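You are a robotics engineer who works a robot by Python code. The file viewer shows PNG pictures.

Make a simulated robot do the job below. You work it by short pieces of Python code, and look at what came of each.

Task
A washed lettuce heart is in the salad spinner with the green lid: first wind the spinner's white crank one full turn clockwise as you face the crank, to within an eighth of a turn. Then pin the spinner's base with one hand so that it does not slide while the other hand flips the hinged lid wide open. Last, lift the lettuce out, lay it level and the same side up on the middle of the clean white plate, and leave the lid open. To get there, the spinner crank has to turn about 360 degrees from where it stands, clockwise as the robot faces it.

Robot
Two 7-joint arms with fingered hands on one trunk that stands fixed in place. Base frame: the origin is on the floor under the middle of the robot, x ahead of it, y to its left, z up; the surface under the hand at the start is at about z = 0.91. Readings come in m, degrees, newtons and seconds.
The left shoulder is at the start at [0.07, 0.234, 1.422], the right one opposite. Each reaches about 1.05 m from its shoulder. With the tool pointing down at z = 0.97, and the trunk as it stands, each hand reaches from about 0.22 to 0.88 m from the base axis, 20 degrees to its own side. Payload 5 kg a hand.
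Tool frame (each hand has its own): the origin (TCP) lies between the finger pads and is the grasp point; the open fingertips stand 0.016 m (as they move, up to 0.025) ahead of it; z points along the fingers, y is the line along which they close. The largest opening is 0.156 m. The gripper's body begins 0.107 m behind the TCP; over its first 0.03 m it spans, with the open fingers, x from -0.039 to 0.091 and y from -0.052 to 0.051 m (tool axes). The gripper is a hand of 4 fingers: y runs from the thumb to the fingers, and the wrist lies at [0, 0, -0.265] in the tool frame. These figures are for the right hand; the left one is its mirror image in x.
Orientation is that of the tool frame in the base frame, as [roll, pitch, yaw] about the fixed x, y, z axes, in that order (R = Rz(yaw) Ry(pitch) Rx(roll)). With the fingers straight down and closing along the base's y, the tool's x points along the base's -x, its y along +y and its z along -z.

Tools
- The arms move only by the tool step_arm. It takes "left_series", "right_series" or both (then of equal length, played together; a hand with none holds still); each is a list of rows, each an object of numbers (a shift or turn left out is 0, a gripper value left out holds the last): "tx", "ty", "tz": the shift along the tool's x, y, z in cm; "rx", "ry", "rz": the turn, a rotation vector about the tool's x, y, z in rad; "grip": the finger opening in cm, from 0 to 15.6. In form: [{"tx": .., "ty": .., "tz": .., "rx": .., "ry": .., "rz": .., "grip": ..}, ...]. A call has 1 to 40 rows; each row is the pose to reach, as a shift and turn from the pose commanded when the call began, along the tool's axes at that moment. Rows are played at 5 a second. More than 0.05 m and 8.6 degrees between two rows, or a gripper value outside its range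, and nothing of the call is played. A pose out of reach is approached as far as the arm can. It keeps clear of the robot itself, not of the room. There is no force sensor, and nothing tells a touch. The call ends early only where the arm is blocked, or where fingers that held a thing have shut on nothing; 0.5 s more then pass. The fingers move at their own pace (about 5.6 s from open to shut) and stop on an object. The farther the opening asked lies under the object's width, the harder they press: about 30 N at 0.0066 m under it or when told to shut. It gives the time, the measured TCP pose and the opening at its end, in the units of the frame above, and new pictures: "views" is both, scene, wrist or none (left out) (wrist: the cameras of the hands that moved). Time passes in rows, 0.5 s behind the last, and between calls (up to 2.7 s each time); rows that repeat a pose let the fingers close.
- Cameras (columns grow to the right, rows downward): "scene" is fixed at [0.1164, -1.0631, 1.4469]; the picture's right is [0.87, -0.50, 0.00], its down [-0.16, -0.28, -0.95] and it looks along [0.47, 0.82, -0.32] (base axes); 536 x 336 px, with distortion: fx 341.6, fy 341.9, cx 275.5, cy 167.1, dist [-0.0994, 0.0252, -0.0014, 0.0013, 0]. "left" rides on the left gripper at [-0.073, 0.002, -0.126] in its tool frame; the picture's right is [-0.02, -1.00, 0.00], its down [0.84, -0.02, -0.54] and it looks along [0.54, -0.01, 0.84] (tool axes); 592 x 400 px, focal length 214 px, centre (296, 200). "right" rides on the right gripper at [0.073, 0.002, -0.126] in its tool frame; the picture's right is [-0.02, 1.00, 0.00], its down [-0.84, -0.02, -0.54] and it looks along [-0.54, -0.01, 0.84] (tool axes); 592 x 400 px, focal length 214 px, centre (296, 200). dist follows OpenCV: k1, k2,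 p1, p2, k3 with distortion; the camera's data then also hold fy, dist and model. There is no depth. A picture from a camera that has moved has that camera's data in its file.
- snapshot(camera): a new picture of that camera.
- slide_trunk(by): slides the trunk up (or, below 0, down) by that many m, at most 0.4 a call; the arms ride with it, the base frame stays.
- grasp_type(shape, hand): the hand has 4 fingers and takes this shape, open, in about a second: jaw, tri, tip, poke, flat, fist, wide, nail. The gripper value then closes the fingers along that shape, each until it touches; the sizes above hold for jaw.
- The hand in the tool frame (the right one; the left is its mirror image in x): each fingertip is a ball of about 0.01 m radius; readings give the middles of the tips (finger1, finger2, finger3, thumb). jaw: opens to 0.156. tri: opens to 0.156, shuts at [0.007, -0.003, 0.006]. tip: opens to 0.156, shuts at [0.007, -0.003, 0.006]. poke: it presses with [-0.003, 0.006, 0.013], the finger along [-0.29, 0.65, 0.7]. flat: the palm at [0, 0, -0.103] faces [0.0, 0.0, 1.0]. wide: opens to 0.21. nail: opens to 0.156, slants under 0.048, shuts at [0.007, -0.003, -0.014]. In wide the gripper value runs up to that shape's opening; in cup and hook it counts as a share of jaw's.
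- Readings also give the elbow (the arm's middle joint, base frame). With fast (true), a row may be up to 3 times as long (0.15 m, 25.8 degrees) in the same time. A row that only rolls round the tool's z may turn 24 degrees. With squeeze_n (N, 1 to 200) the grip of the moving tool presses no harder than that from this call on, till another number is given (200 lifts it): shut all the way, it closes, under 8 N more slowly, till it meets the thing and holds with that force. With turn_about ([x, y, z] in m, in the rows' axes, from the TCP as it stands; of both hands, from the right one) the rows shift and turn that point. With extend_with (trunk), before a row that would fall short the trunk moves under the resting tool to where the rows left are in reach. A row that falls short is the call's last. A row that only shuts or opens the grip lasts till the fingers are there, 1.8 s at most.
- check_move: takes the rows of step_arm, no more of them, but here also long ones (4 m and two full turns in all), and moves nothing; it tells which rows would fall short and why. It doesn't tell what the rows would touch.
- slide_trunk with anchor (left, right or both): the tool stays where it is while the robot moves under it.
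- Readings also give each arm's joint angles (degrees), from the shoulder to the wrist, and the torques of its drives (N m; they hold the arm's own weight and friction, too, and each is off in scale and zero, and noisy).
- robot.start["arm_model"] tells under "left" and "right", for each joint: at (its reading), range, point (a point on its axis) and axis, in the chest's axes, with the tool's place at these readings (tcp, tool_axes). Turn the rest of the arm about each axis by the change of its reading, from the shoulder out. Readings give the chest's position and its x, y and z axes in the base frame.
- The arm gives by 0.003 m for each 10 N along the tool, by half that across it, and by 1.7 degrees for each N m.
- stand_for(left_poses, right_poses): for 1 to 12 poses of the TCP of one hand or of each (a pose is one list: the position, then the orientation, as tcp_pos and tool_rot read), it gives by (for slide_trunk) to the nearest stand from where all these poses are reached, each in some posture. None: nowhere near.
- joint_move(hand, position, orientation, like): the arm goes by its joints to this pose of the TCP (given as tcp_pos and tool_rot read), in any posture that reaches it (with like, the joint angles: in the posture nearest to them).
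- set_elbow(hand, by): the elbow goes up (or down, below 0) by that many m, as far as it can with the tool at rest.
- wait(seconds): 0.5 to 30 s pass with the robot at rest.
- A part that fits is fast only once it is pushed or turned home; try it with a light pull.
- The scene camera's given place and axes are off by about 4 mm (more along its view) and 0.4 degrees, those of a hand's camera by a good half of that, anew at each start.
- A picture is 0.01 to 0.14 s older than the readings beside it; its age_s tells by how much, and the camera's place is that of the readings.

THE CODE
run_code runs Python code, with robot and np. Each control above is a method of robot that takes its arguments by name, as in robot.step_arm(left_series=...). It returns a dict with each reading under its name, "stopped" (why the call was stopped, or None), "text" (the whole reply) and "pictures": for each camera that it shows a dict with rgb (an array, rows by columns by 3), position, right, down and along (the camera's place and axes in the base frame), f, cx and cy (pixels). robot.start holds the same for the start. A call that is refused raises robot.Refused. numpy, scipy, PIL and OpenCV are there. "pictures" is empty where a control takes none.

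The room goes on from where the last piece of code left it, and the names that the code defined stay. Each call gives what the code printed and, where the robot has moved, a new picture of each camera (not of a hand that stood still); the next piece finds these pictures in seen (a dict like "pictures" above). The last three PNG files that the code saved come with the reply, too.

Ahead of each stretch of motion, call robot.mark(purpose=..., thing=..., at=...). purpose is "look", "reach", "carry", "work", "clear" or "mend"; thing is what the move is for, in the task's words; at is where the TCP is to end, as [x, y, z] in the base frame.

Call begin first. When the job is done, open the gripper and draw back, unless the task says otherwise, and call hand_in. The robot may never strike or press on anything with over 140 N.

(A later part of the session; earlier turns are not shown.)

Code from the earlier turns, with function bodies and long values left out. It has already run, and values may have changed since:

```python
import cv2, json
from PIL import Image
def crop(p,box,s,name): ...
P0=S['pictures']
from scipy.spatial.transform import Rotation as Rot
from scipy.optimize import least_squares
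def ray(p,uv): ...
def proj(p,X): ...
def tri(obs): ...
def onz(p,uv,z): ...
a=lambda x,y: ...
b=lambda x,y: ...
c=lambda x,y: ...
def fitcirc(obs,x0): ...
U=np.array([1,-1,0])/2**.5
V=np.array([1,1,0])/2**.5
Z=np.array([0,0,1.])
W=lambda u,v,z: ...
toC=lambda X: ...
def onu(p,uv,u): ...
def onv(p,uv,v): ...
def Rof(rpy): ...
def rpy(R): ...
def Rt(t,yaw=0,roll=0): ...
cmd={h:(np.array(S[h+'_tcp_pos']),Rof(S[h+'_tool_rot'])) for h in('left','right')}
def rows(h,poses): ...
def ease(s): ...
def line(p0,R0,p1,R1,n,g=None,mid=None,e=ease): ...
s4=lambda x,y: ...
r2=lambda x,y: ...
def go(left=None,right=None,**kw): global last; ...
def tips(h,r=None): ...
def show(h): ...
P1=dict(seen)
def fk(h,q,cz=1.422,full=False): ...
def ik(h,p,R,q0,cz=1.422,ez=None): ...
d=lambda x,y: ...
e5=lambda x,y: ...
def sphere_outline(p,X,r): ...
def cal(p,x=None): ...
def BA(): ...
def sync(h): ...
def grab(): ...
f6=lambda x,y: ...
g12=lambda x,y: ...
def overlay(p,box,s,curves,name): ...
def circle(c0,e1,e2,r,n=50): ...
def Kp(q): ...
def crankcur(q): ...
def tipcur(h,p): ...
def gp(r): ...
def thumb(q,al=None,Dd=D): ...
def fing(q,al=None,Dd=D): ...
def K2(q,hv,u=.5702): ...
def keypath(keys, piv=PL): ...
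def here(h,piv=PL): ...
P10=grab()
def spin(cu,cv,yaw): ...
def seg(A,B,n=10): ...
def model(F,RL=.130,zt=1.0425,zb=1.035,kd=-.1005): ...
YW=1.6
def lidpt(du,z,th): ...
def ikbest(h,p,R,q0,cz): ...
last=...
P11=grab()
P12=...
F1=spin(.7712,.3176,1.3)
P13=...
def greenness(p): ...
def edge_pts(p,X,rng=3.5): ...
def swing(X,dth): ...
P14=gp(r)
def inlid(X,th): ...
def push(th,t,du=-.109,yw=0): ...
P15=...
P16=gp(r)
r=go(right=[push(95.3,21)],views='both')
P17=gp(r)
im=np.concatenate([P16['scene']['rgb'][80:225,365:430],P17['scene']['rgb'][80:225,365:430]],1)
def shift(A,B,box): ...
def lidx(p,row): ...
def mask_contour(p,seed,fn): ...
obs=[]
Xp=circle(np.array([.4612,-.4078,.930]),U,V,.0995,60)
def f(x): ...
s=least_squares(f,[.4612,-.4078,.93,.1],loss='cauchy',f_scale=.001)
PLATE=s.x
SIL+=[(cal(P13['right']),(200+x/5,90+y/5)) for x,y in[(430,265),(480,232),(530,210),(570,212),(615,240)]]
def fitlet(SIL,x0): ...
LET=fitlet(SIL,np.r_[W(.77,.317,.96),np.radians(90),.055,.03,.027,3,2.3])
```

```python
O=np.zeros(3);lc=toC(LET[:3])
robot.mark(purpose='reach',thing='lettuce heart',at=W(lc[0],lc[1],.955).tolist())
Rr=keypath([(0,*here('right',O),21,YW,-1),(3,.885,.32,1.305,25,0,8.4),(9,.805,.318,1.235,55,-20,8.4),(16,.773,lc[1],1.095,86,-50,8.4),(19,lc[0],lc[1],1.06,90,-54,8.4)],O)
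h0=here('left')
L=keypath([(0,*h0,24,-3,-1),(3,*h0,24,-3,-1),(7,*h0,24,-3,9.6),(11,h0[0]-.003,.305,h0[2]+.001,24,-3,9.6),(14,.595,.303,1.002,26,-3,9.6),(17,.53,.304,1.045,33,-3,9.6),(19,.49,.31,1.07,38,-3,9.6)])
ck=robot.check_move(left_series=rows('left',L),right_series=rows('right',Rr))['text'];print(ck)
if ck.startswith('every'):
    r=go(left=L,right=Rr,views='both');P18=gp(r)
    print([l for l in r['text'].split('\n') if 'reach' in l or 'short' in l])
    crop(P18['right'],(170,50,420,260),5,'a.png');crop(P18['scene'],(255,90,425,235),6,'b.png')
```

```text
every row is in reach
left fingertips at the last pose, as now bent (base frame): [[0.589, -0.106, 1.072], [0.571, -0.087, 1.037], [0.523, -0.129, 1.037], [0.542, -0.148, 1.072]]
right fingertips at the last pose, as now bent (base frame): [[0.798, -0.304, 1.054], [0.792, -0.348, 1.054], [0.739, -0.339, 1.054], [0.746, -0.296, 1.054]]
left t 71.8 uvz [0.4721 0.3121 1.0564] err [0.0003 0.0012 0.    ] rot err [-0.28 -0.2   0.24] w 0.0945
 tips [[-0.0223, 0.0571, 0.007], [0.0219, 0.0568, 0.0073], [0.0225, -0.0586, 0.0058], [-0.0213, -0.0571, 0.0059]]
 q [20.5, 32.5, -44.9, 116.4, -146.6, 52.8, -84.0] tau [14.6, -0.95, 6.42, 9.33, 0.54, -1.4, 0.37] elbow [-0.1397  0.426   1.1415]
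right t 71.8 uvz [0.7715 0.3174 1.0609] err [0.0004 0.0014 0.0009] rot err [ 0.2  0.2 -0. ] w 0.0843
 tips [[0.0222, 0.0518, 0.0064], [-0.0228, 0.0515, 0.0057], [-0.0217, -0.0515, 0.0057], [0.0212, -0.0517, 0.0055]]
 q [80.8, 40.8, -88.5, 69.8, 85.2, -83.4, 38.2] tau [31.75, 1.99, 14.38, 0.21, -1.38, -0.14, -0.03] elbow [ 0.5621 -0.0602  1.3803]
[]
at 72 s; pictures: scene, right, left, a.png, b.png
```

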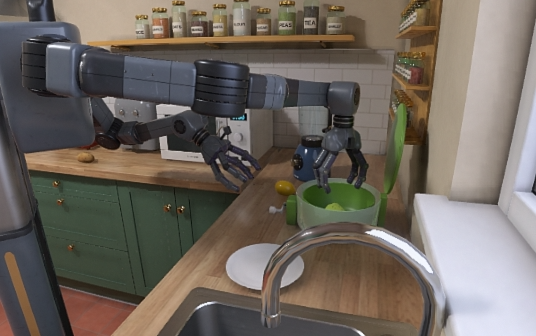

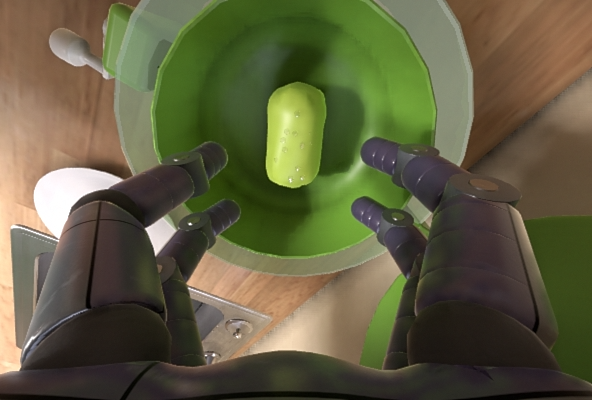

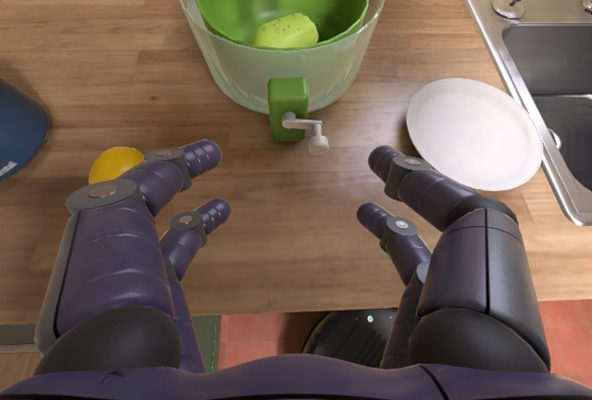

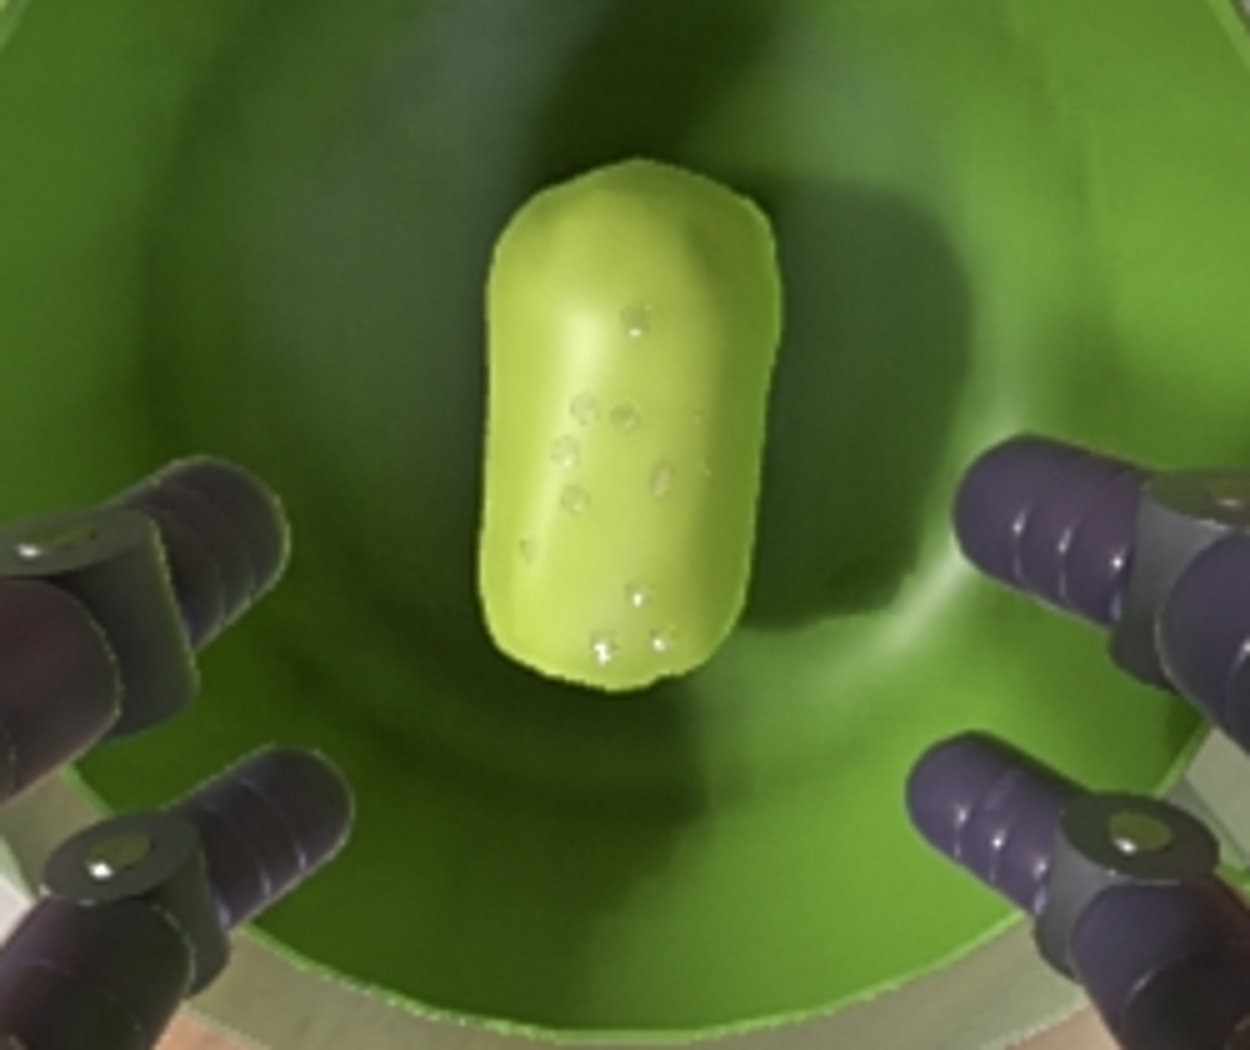

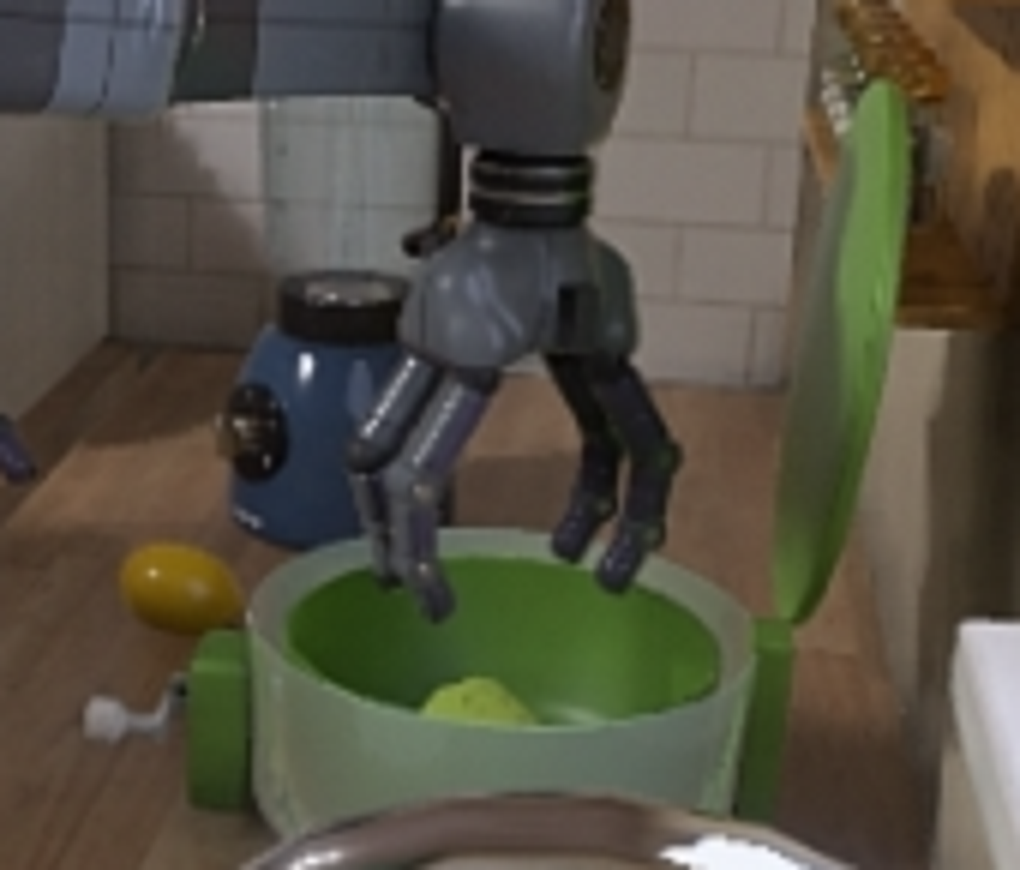

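```python
SIL2=SIL+[(cal(P18['right']),(170+x/5,50+y/5)) for x,y in[(640,158),(570,180),(510,225),(487,290),(486,400),(482,500),(480,600),(500,655),(560,681),(620,691),(700,665),(742,610),(757,500),(768,400),(781,300),(768,215),(710,178)]]
crop(P18['left'],(235,0,345,60),10,'a.png')
cc=mask_contour(P18['left'],(288,33),lambda f:(f[...,0]>120)&(f[...,1]>145)&(f[...,1]-f[...,2]>60))
cc=cc[cc[:,1]<36][::6];print(cc.tolist())
SIL2+=[(cal(P18['left']),tuple(q+.5*(q-[287,35])/np.linalg.norm(q-[287,35]))) for q in cc]
LET=fitlet(SIL2,LET)
for o in[[(662,160),(635,320)],[(592,262),(660,480)],[(487,220),(528,548)],[(520,315),(638,595)],[(540,222),(573,497)]]:
    X,res=tri([(cal(P14['right']),(180+o[0][0]/5,o[0][1]/5)),(cal(P18['right']),(170+o[1][0]/5,50+o[1][1]/5))]);print(toC(X),res)
```

```text
[[295.5, 13.5], [289.5, 15.5], [283.5, 17.5], [280.5, 20.5], [275.5, 19.5], [269.5, 22.5], [263.5, 24.5], [258.5, 29.5], [256.5, 35.5], [316.5, 30.5], [314.5, 24.5], [309.5, 19.5], [304.5, 15.5], [298.5, 13.5]]
c [0.7696 0.3172 0.9481] yaw 77.50005053424093 half [0.0544 0.0315 0.0328] [3.5378 2.23  ] rms 1.203977423546857
[0.7527 0.3445 0.9641] [array([-0.2,  0.9]), array([-0.8, -0.8])]
[0.774  0.3242 0.9763] [array([-0. , -0.3]), array([0.2, 0.2])]
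[0.7632 0.293  0.9675] [array([ 0.1, -2. ]), array([1.6, 1.5])]
[0.7856 0.3021 0.9789] [array([-0.1, -1.5]), array([1.4, 1. ])]
[0.764  0.3088 0.9693] [array([ 0.1, -1.4]), array([1.2, 1.1])]
at 72 s; pictures: a.png
```

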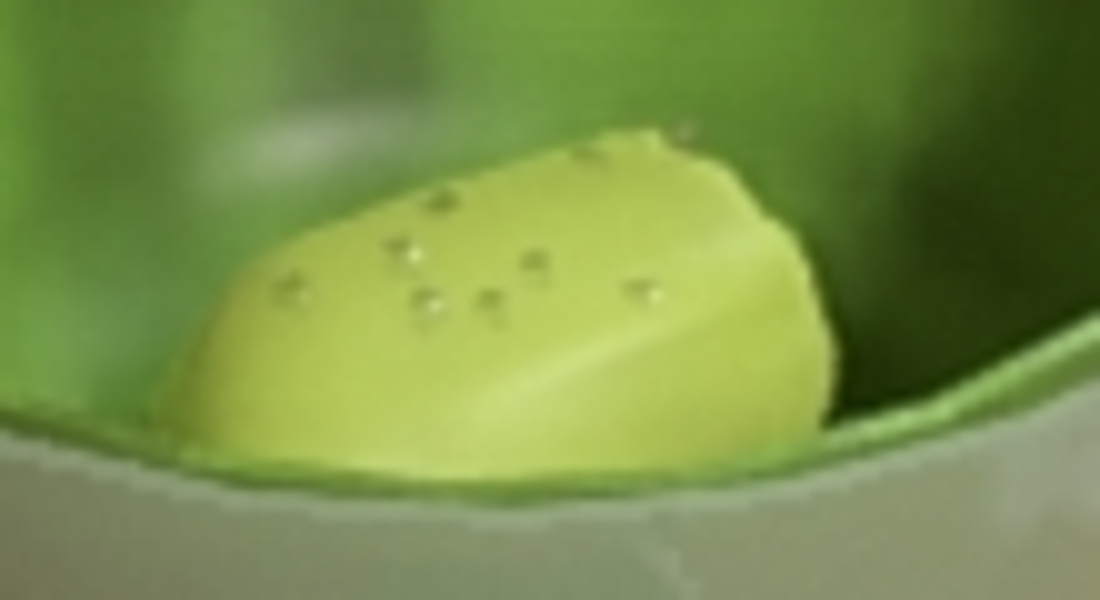

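```python
RL_=Rt(90,-56);pg=W(.7700,.3160,.9525)
ps=line(*cmd['right'],pg,RL_,7)
ps=[(p,R,8.0) for p,R,_ in ps]+[(pg,RL_,4.5),(pg,RL_,4.5)]
r=go(right=ps,squeeze_n=12,views='both');P19=gp(r)
crop(P19['right'],(170,50,420,280),4,'a.png')
```

```text
right t 74.8 uvz [0.7688 0.3163 0.9526] err [-0.0012  0.0003  0.0001] rot err [ 0.3 -0.1 -0.1] w 0.0541
 tips [[0.0217, 0.0371, 0.0057], [-0.0226, 0.0364, 0.0064], [-0.0218, -0.0361, 0.0056], [0.023, -0.0345, 0.0055]]
 q [74.5, 35.9, -92.8, 61.6, 84.5, -73.9, 37.8] tau [32.94, 1.8, 13.25, 0.26, -1.27, -0.05, -0.05] elbow [ 0.5479 -0.0362  1.3378]
at 75 s; pictures: scene, right, a.png
```

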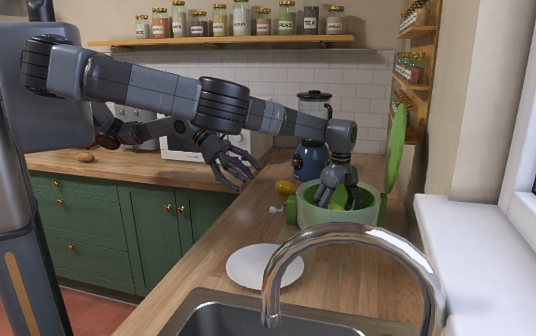

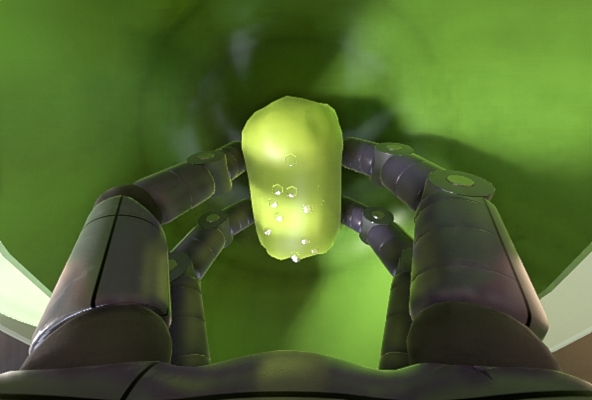

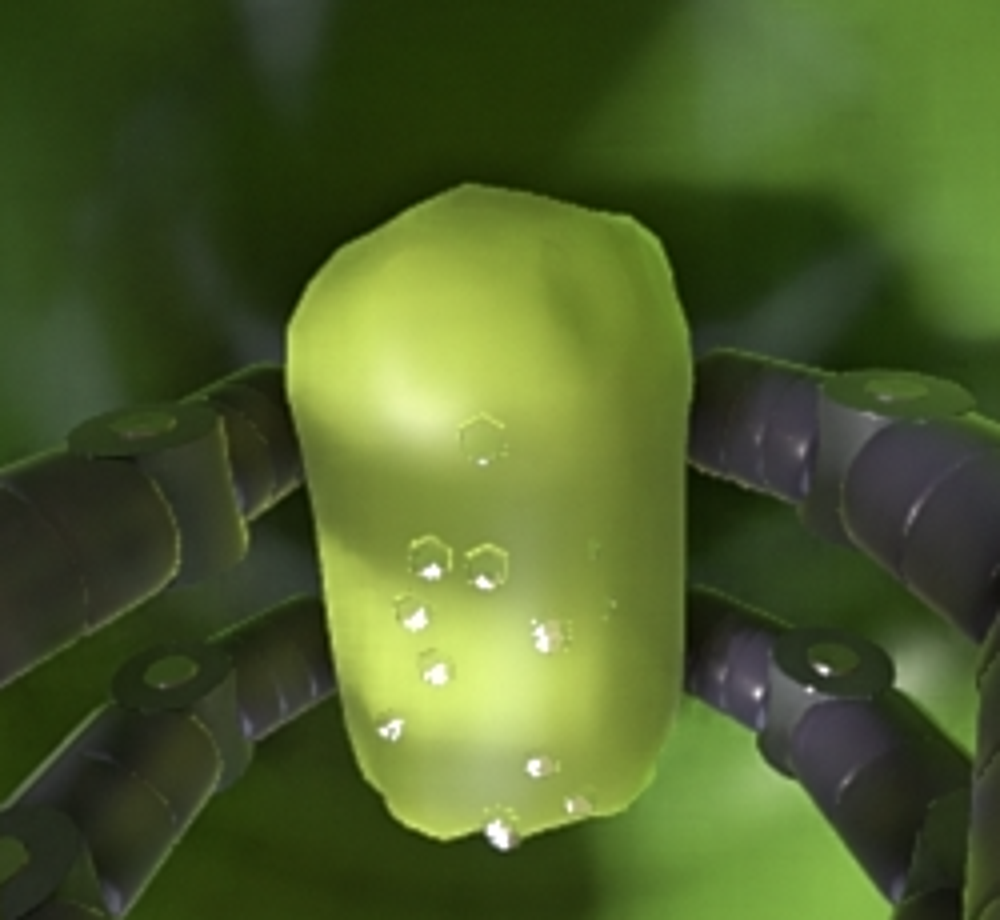

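```python
pc=toC(PLATE[:3]);h0=here('right',O)
robot.mark(purpose='carry',thing='lettuce heart',at=W(pc[0],pc[1],.95).tolist())
Rr=keypath([(0,*h0,90,-56,-1),(2,h0[0],h0[1],.975,90,-56,-1),(6,.765,.308,1.075,90,-56,-1),(9,.728,.24,1.103,90,-56,-1),(13,.66,.115,1.085,90,-56,-1),(16,.622,.048,1.025,90,-56,-1),(19,pc[0],pc[1]+.0005,.975,90,-56,-1)],O)
ck=robot.check_move(right_series=rows('right',Rr))['text'];print(ck)
if ck.startswith('every'):
    r=go(right=Rr,views='both');P20=gp(r);P20['left']=dict(robot.snapshot(camera='left')['pictures']['left'],cam='left')
    print([l for l in r['text'].split('\n') if 'reach' in l or 'short' in l])
    crop(P20['scene'],(215,205,315,300),10,'a.png');crop(P20['left'],(390,30,570,200),6,'b.png')
```

```text
every row is in reach
right fingertips at the last pose, as now bent (base frame): [[0.502, -0.394, 0.969], [0.493, -0.437, 0.969], [0.422, -0.424, 0.969], [0.432, -0.381, 0.969]]
right t 79.0 uvz [0.6167 0.0383 0.9742] err [ 0.0009  0.0008 -0.0008] rot err [ 0.4 -0.1  0. ] w 0.0537
 tips [[0.0217, 0.0371, 0.0057], [-0.0226, 0.0364, 0.0064], [-0.0218, -0.0361, 0.0056], [0.023, -0.0345, 0.0055]]
 q [67.3, 89.2, -94.7, 126.2, 72.9, -68.7, 51.1] tau [13.37, 6.75, 13.8, 2.42, -1.35, -0.02, -0.03] elbow [ 0.4868 -0.3415  1.4045]
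[]
at 79 s; pictures: scene, right, a.png, b.png
```

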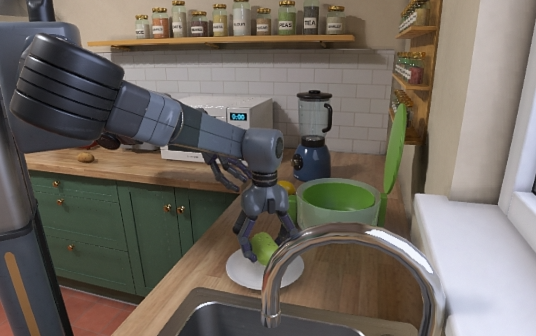

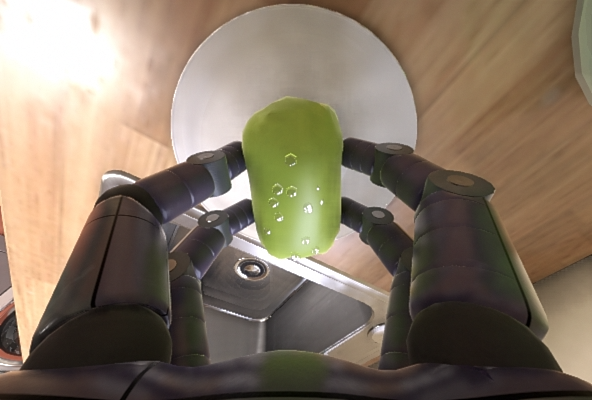

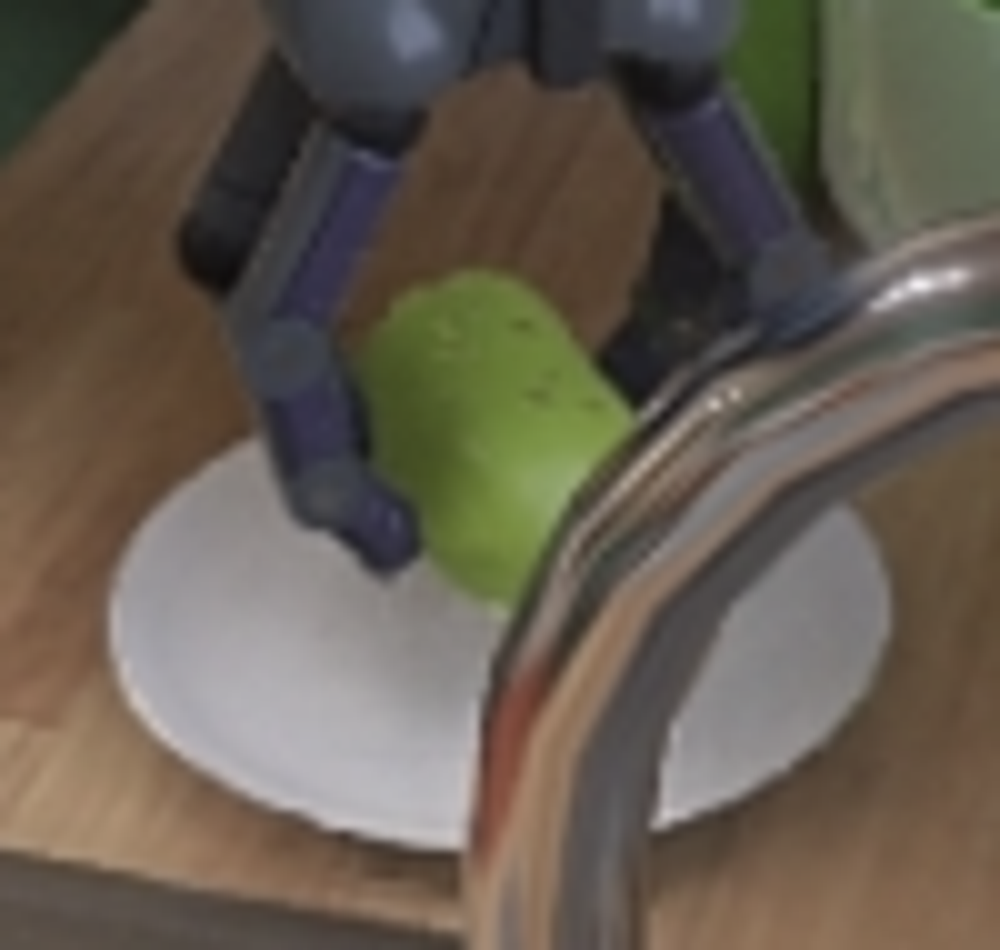

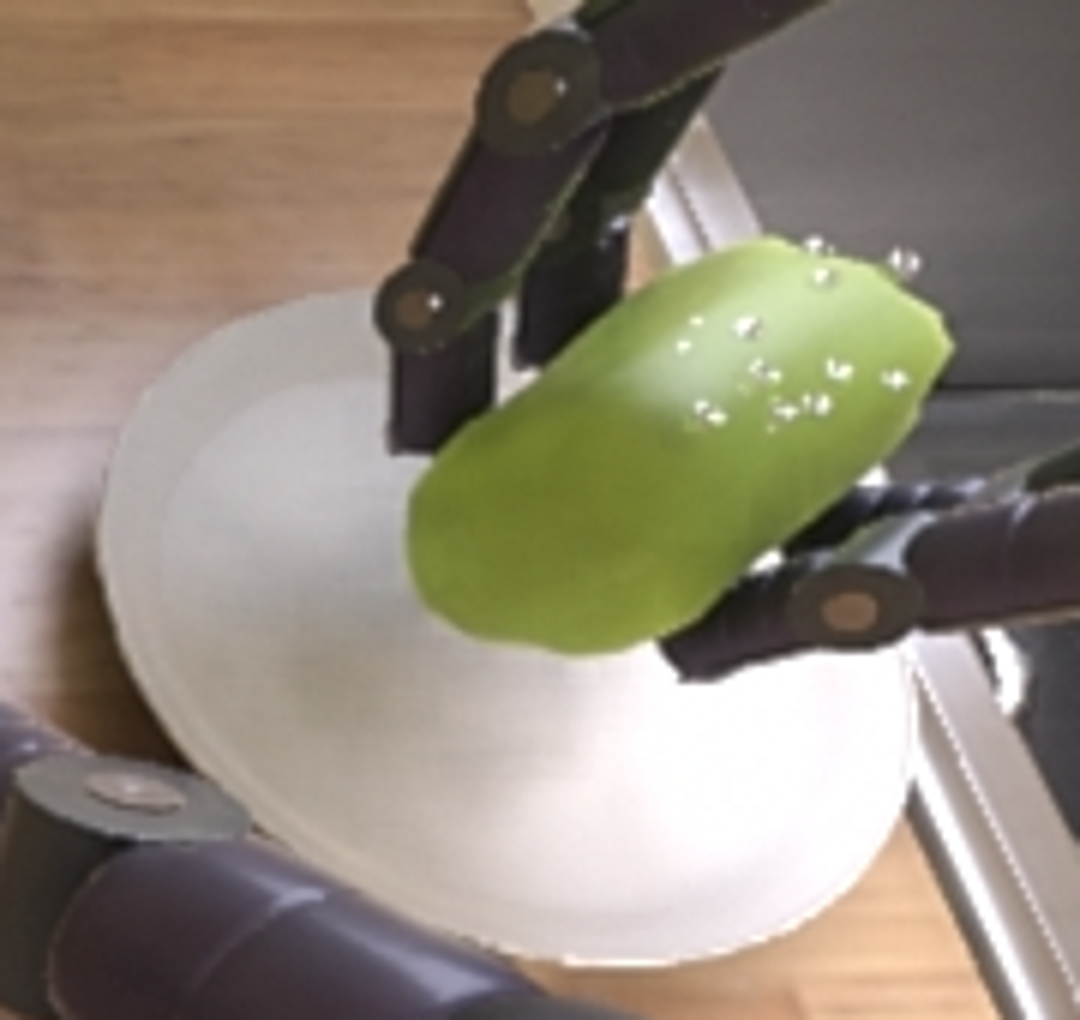

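```python
S3=[(cal(P20['left']),(390+x/6,30+y/6)) for x,y in[(408,520),(425,595),(490,640),(590,655),(680,630),(760,545),(860,478),(920,410),(953,345),(880,270),(775,237),(690,265),(620,305),(545,370),(450,435)]]
S3+=[(cal(P20['scene']),(215+x/10,205+y/10)) for x,y in[(365,345),(410,290),(480,270),(540,300),(590,365),(630,410),(440,570),(490,605)]]
S3+=[(cal(P20['right']),(170+x/4,50+y/4)) for x,y in[(470,185),(340,248),(290,335),(308,480),(335,680),(375,790),(445,838),(620,812),(683,680),(688,520),(690,345),(640,222)]]
L3=fitlet(S3,np.r_[W(.616,.038,.972),LET[3:]])
print(L3[:3]-last['right_tcp_pos'],'bottom',L3[2]-L3[6])
```

```text
c [0.6179 0.0397 0.9743] yaw 79.88955826007135 half [0.0564 0.0302 0.024 ] [4.1322 2.2212] rms 0.9686266289546636
[0.0019 0.0001 0.0001] bottom 0.9503643094418062
at 79 s; pictures: none, as the robot has not moved
```

```python
pt=np.r_[PLATE[:2]-[.0025,0],.9415]
r=go(right=line(*cmd['right'],pt,RL_,5,e=lambda s:1-(1-s)**1.7),views='both');P21=gp(r);P21['left']=dict(robot.snapshot(camera='left')['pictures']['left'],cam='left')
print('in-hand shift',shift(P20['right'],P21['right'],(235,90,350,265)))
crop(P21['left'],(390,30,570,200),6,'b.png')
```

```text
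right t 80.1 uvz [0.6155 0.0359 0.9447] err [0.0015 0.0008 0.0032] rot err [ 0.1 -0.1  0. ] w 0.0539
 tips [[0.0217, 0.0371, 0.0057], [-0.0226, 0.0364, 0.0064], [-0.0218, -0.0361, 0.0056], [0.023, -0.0345, 0.0055]]
 q [64.4, 87.5, -96.2, 124.1, 70.0, -65.1, 52.1] tau [11.38, 6.33, 11.51, 2.86, -0.88, 0.24, -0.03] elbow [ 0.4933 -0.3355  1.4004]
in-hand shift [-0.4001  0.8131]
at 80 s; pictures: scene, right, b.png
```

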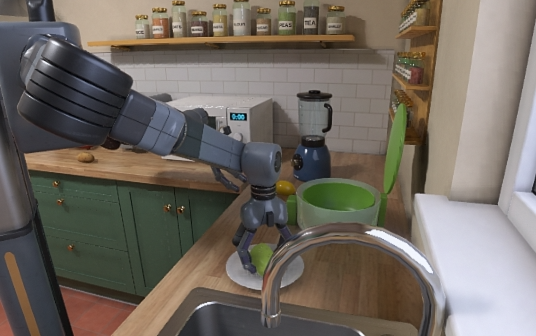

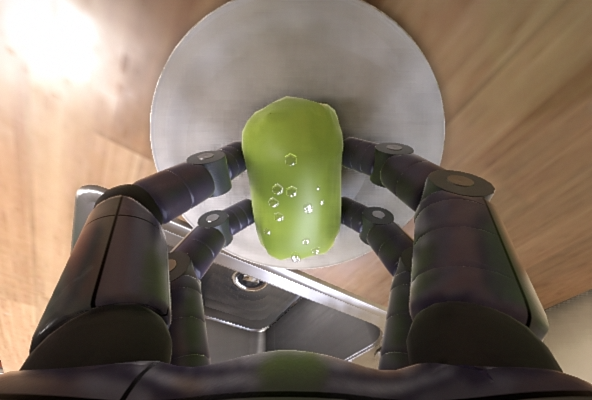

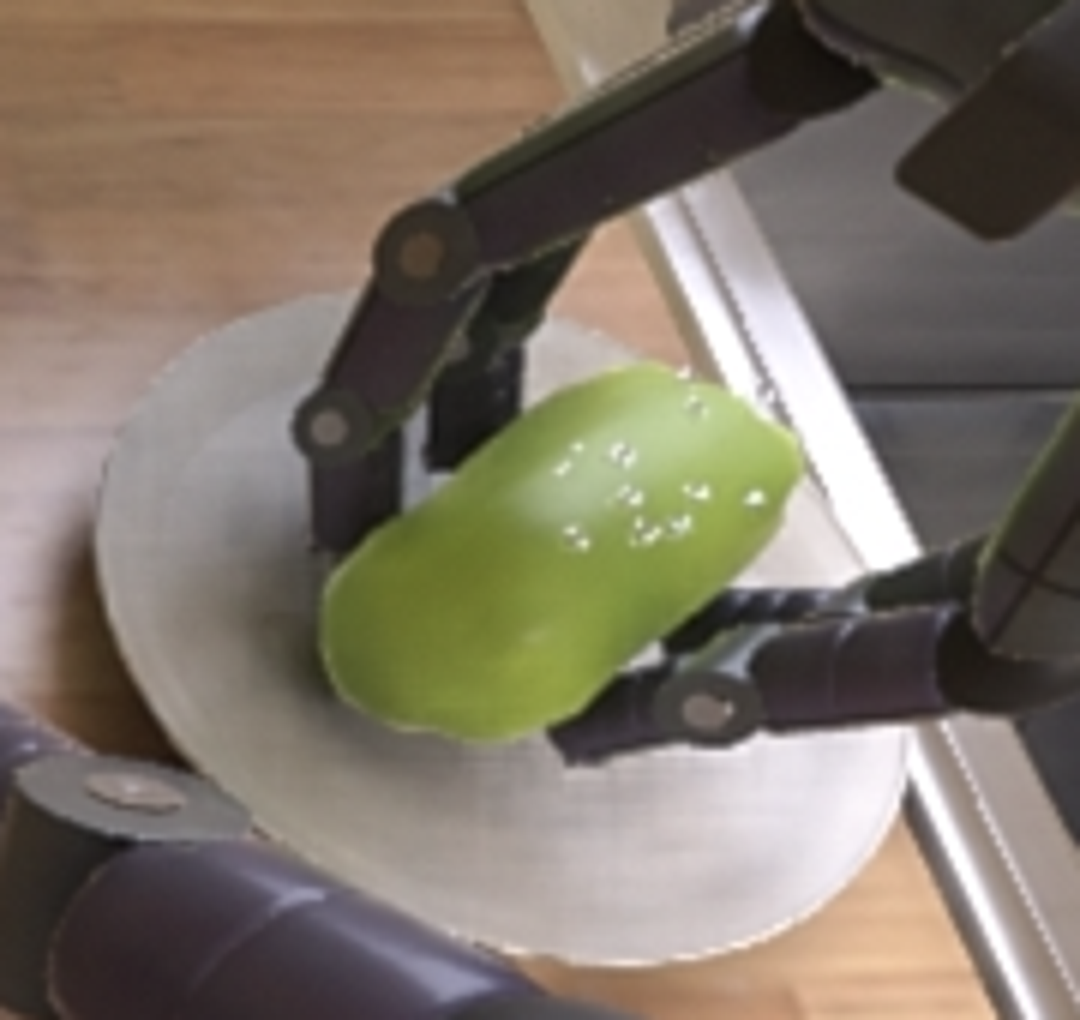

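```python
pe=W(.60,.045,1.14)
robot.mark(purpose='clear',thing='lettuce heart',at=pe.tolist())
p1=pt+.002*Z
ps=[(p1,RL_,8.2)]+line(p1,RL_,pe,RL_,9,11,mid=p1+.11*Z)
r=go(right=ps,views='both');P22=gp(r)
print([l for l in r['text'].split('\n') if 'reach' in l or 'short' in l])
```

```text
right t 83.1 uvz [0.6006 0.046  1.1407] err [0.0006 0.001  0.0007] rot err [ 0.1 -0.1 -0.1] w 0.1053
 tips [[0.022, 0.064, 0.0066], [-0.0218, 0.0643, 0.0063], [-0.0221, -0.0645, 0.0061], [0.0219, -0.065, 0.0058]]
 q [83.5, 95.5, -86.5, 135.5, 88.3, -87.6, 51.0] tau [10.98, 2.32, 13.79, -0.11, -1.41, 0.06, -0.03] elbow [ 0.466  -0.3657  1.4227]
[]
at 83 s; pictures: scene, right
```

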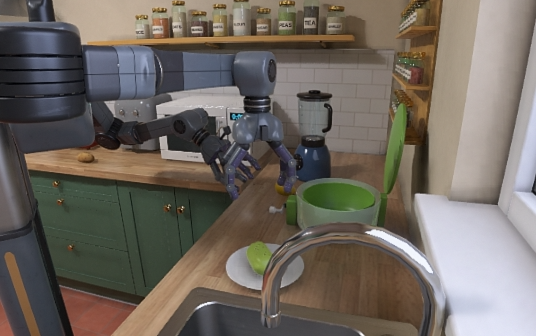

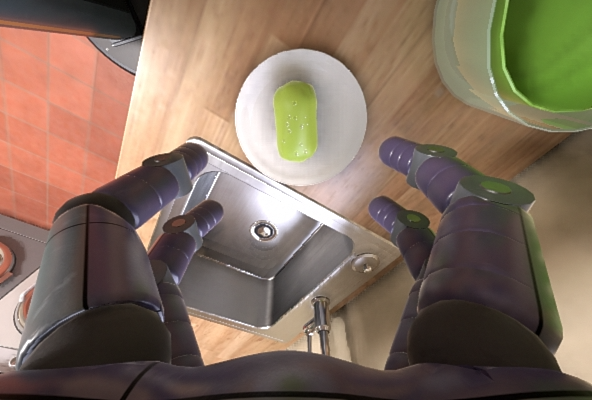

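```python
P23={k:dict(robot.snapshot(camera=k)['pictures'][k],cam=k) for k in('scene','left','right')}
overlay(P23['right'],(220,35,380,200),6,[circle(PLATE[:3],U,V,PLATE[3],100),np.r_[PLATE[:2],.944][None]],'a.png')
im=np.concatenate([P21['left']['rgb'][60:200,395:555],P23['left']['rgb'][60:200,395:555]],1)
Image.fromarray(im).resize((320*4,140*4),Image.BICUBIC).save('b.png')
HV=.3145
overlay(P23['left'],(255,70,345,165),10,crankcur(367),'c.png')
print(shift(P22['right'],P23['right'],(265,72,328,170)),[round(lidx(P['scene'],122),2) for P in(P16,P18,P23)])
```

```text
[-0.0032  0.0222] [np.float64(407.15), np.float64(406.05), np.float64(406.01)]
at 83 s; pictures: a.png, b.png, c.png
```

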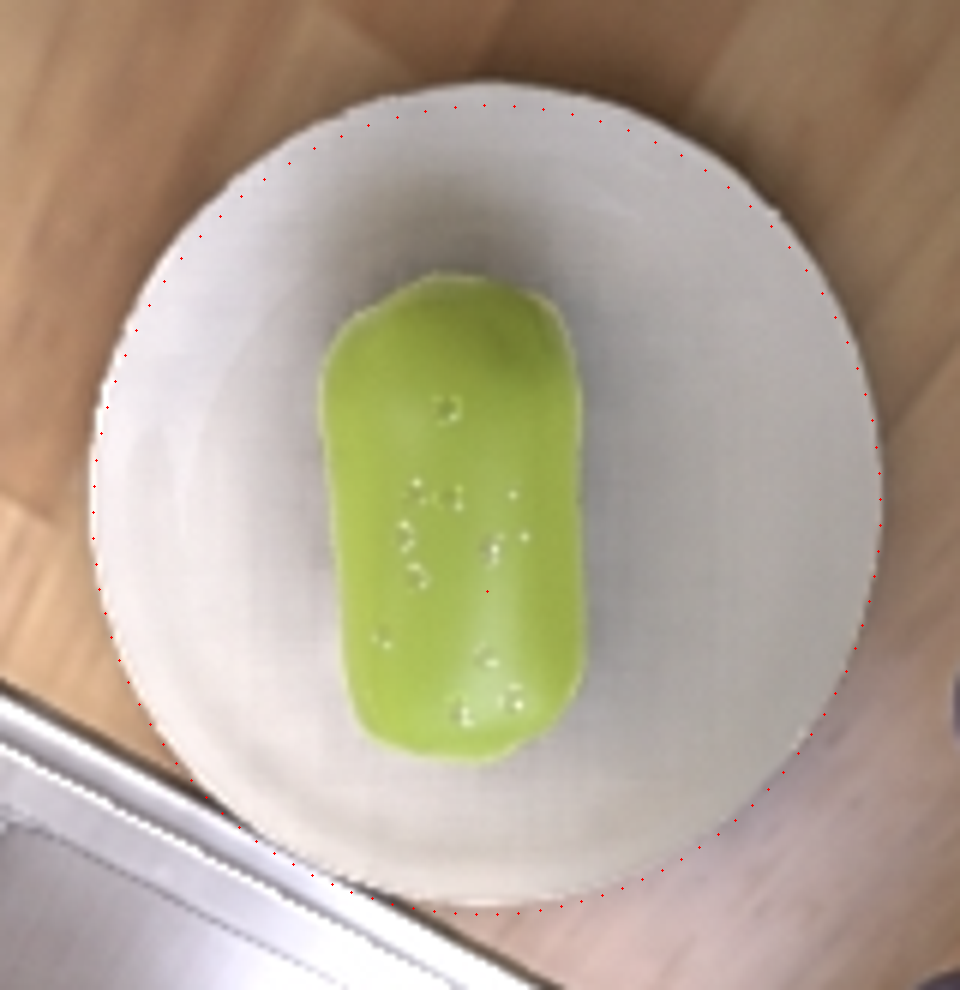

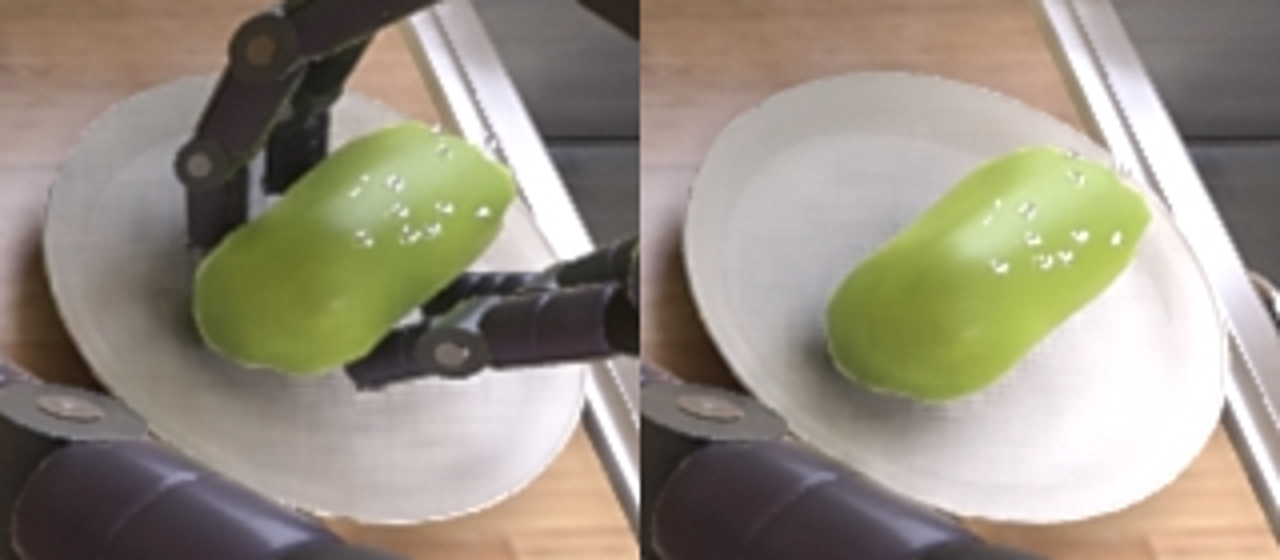

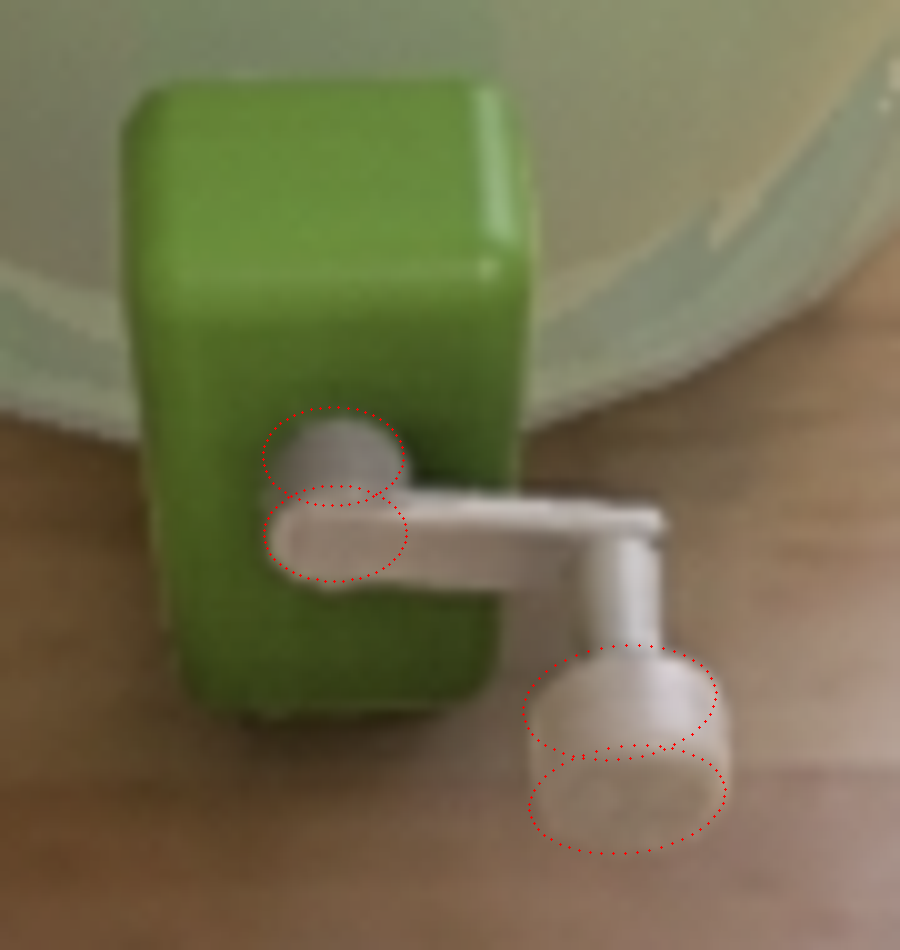

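Request:
hand_in()

```text
Handed in.
```

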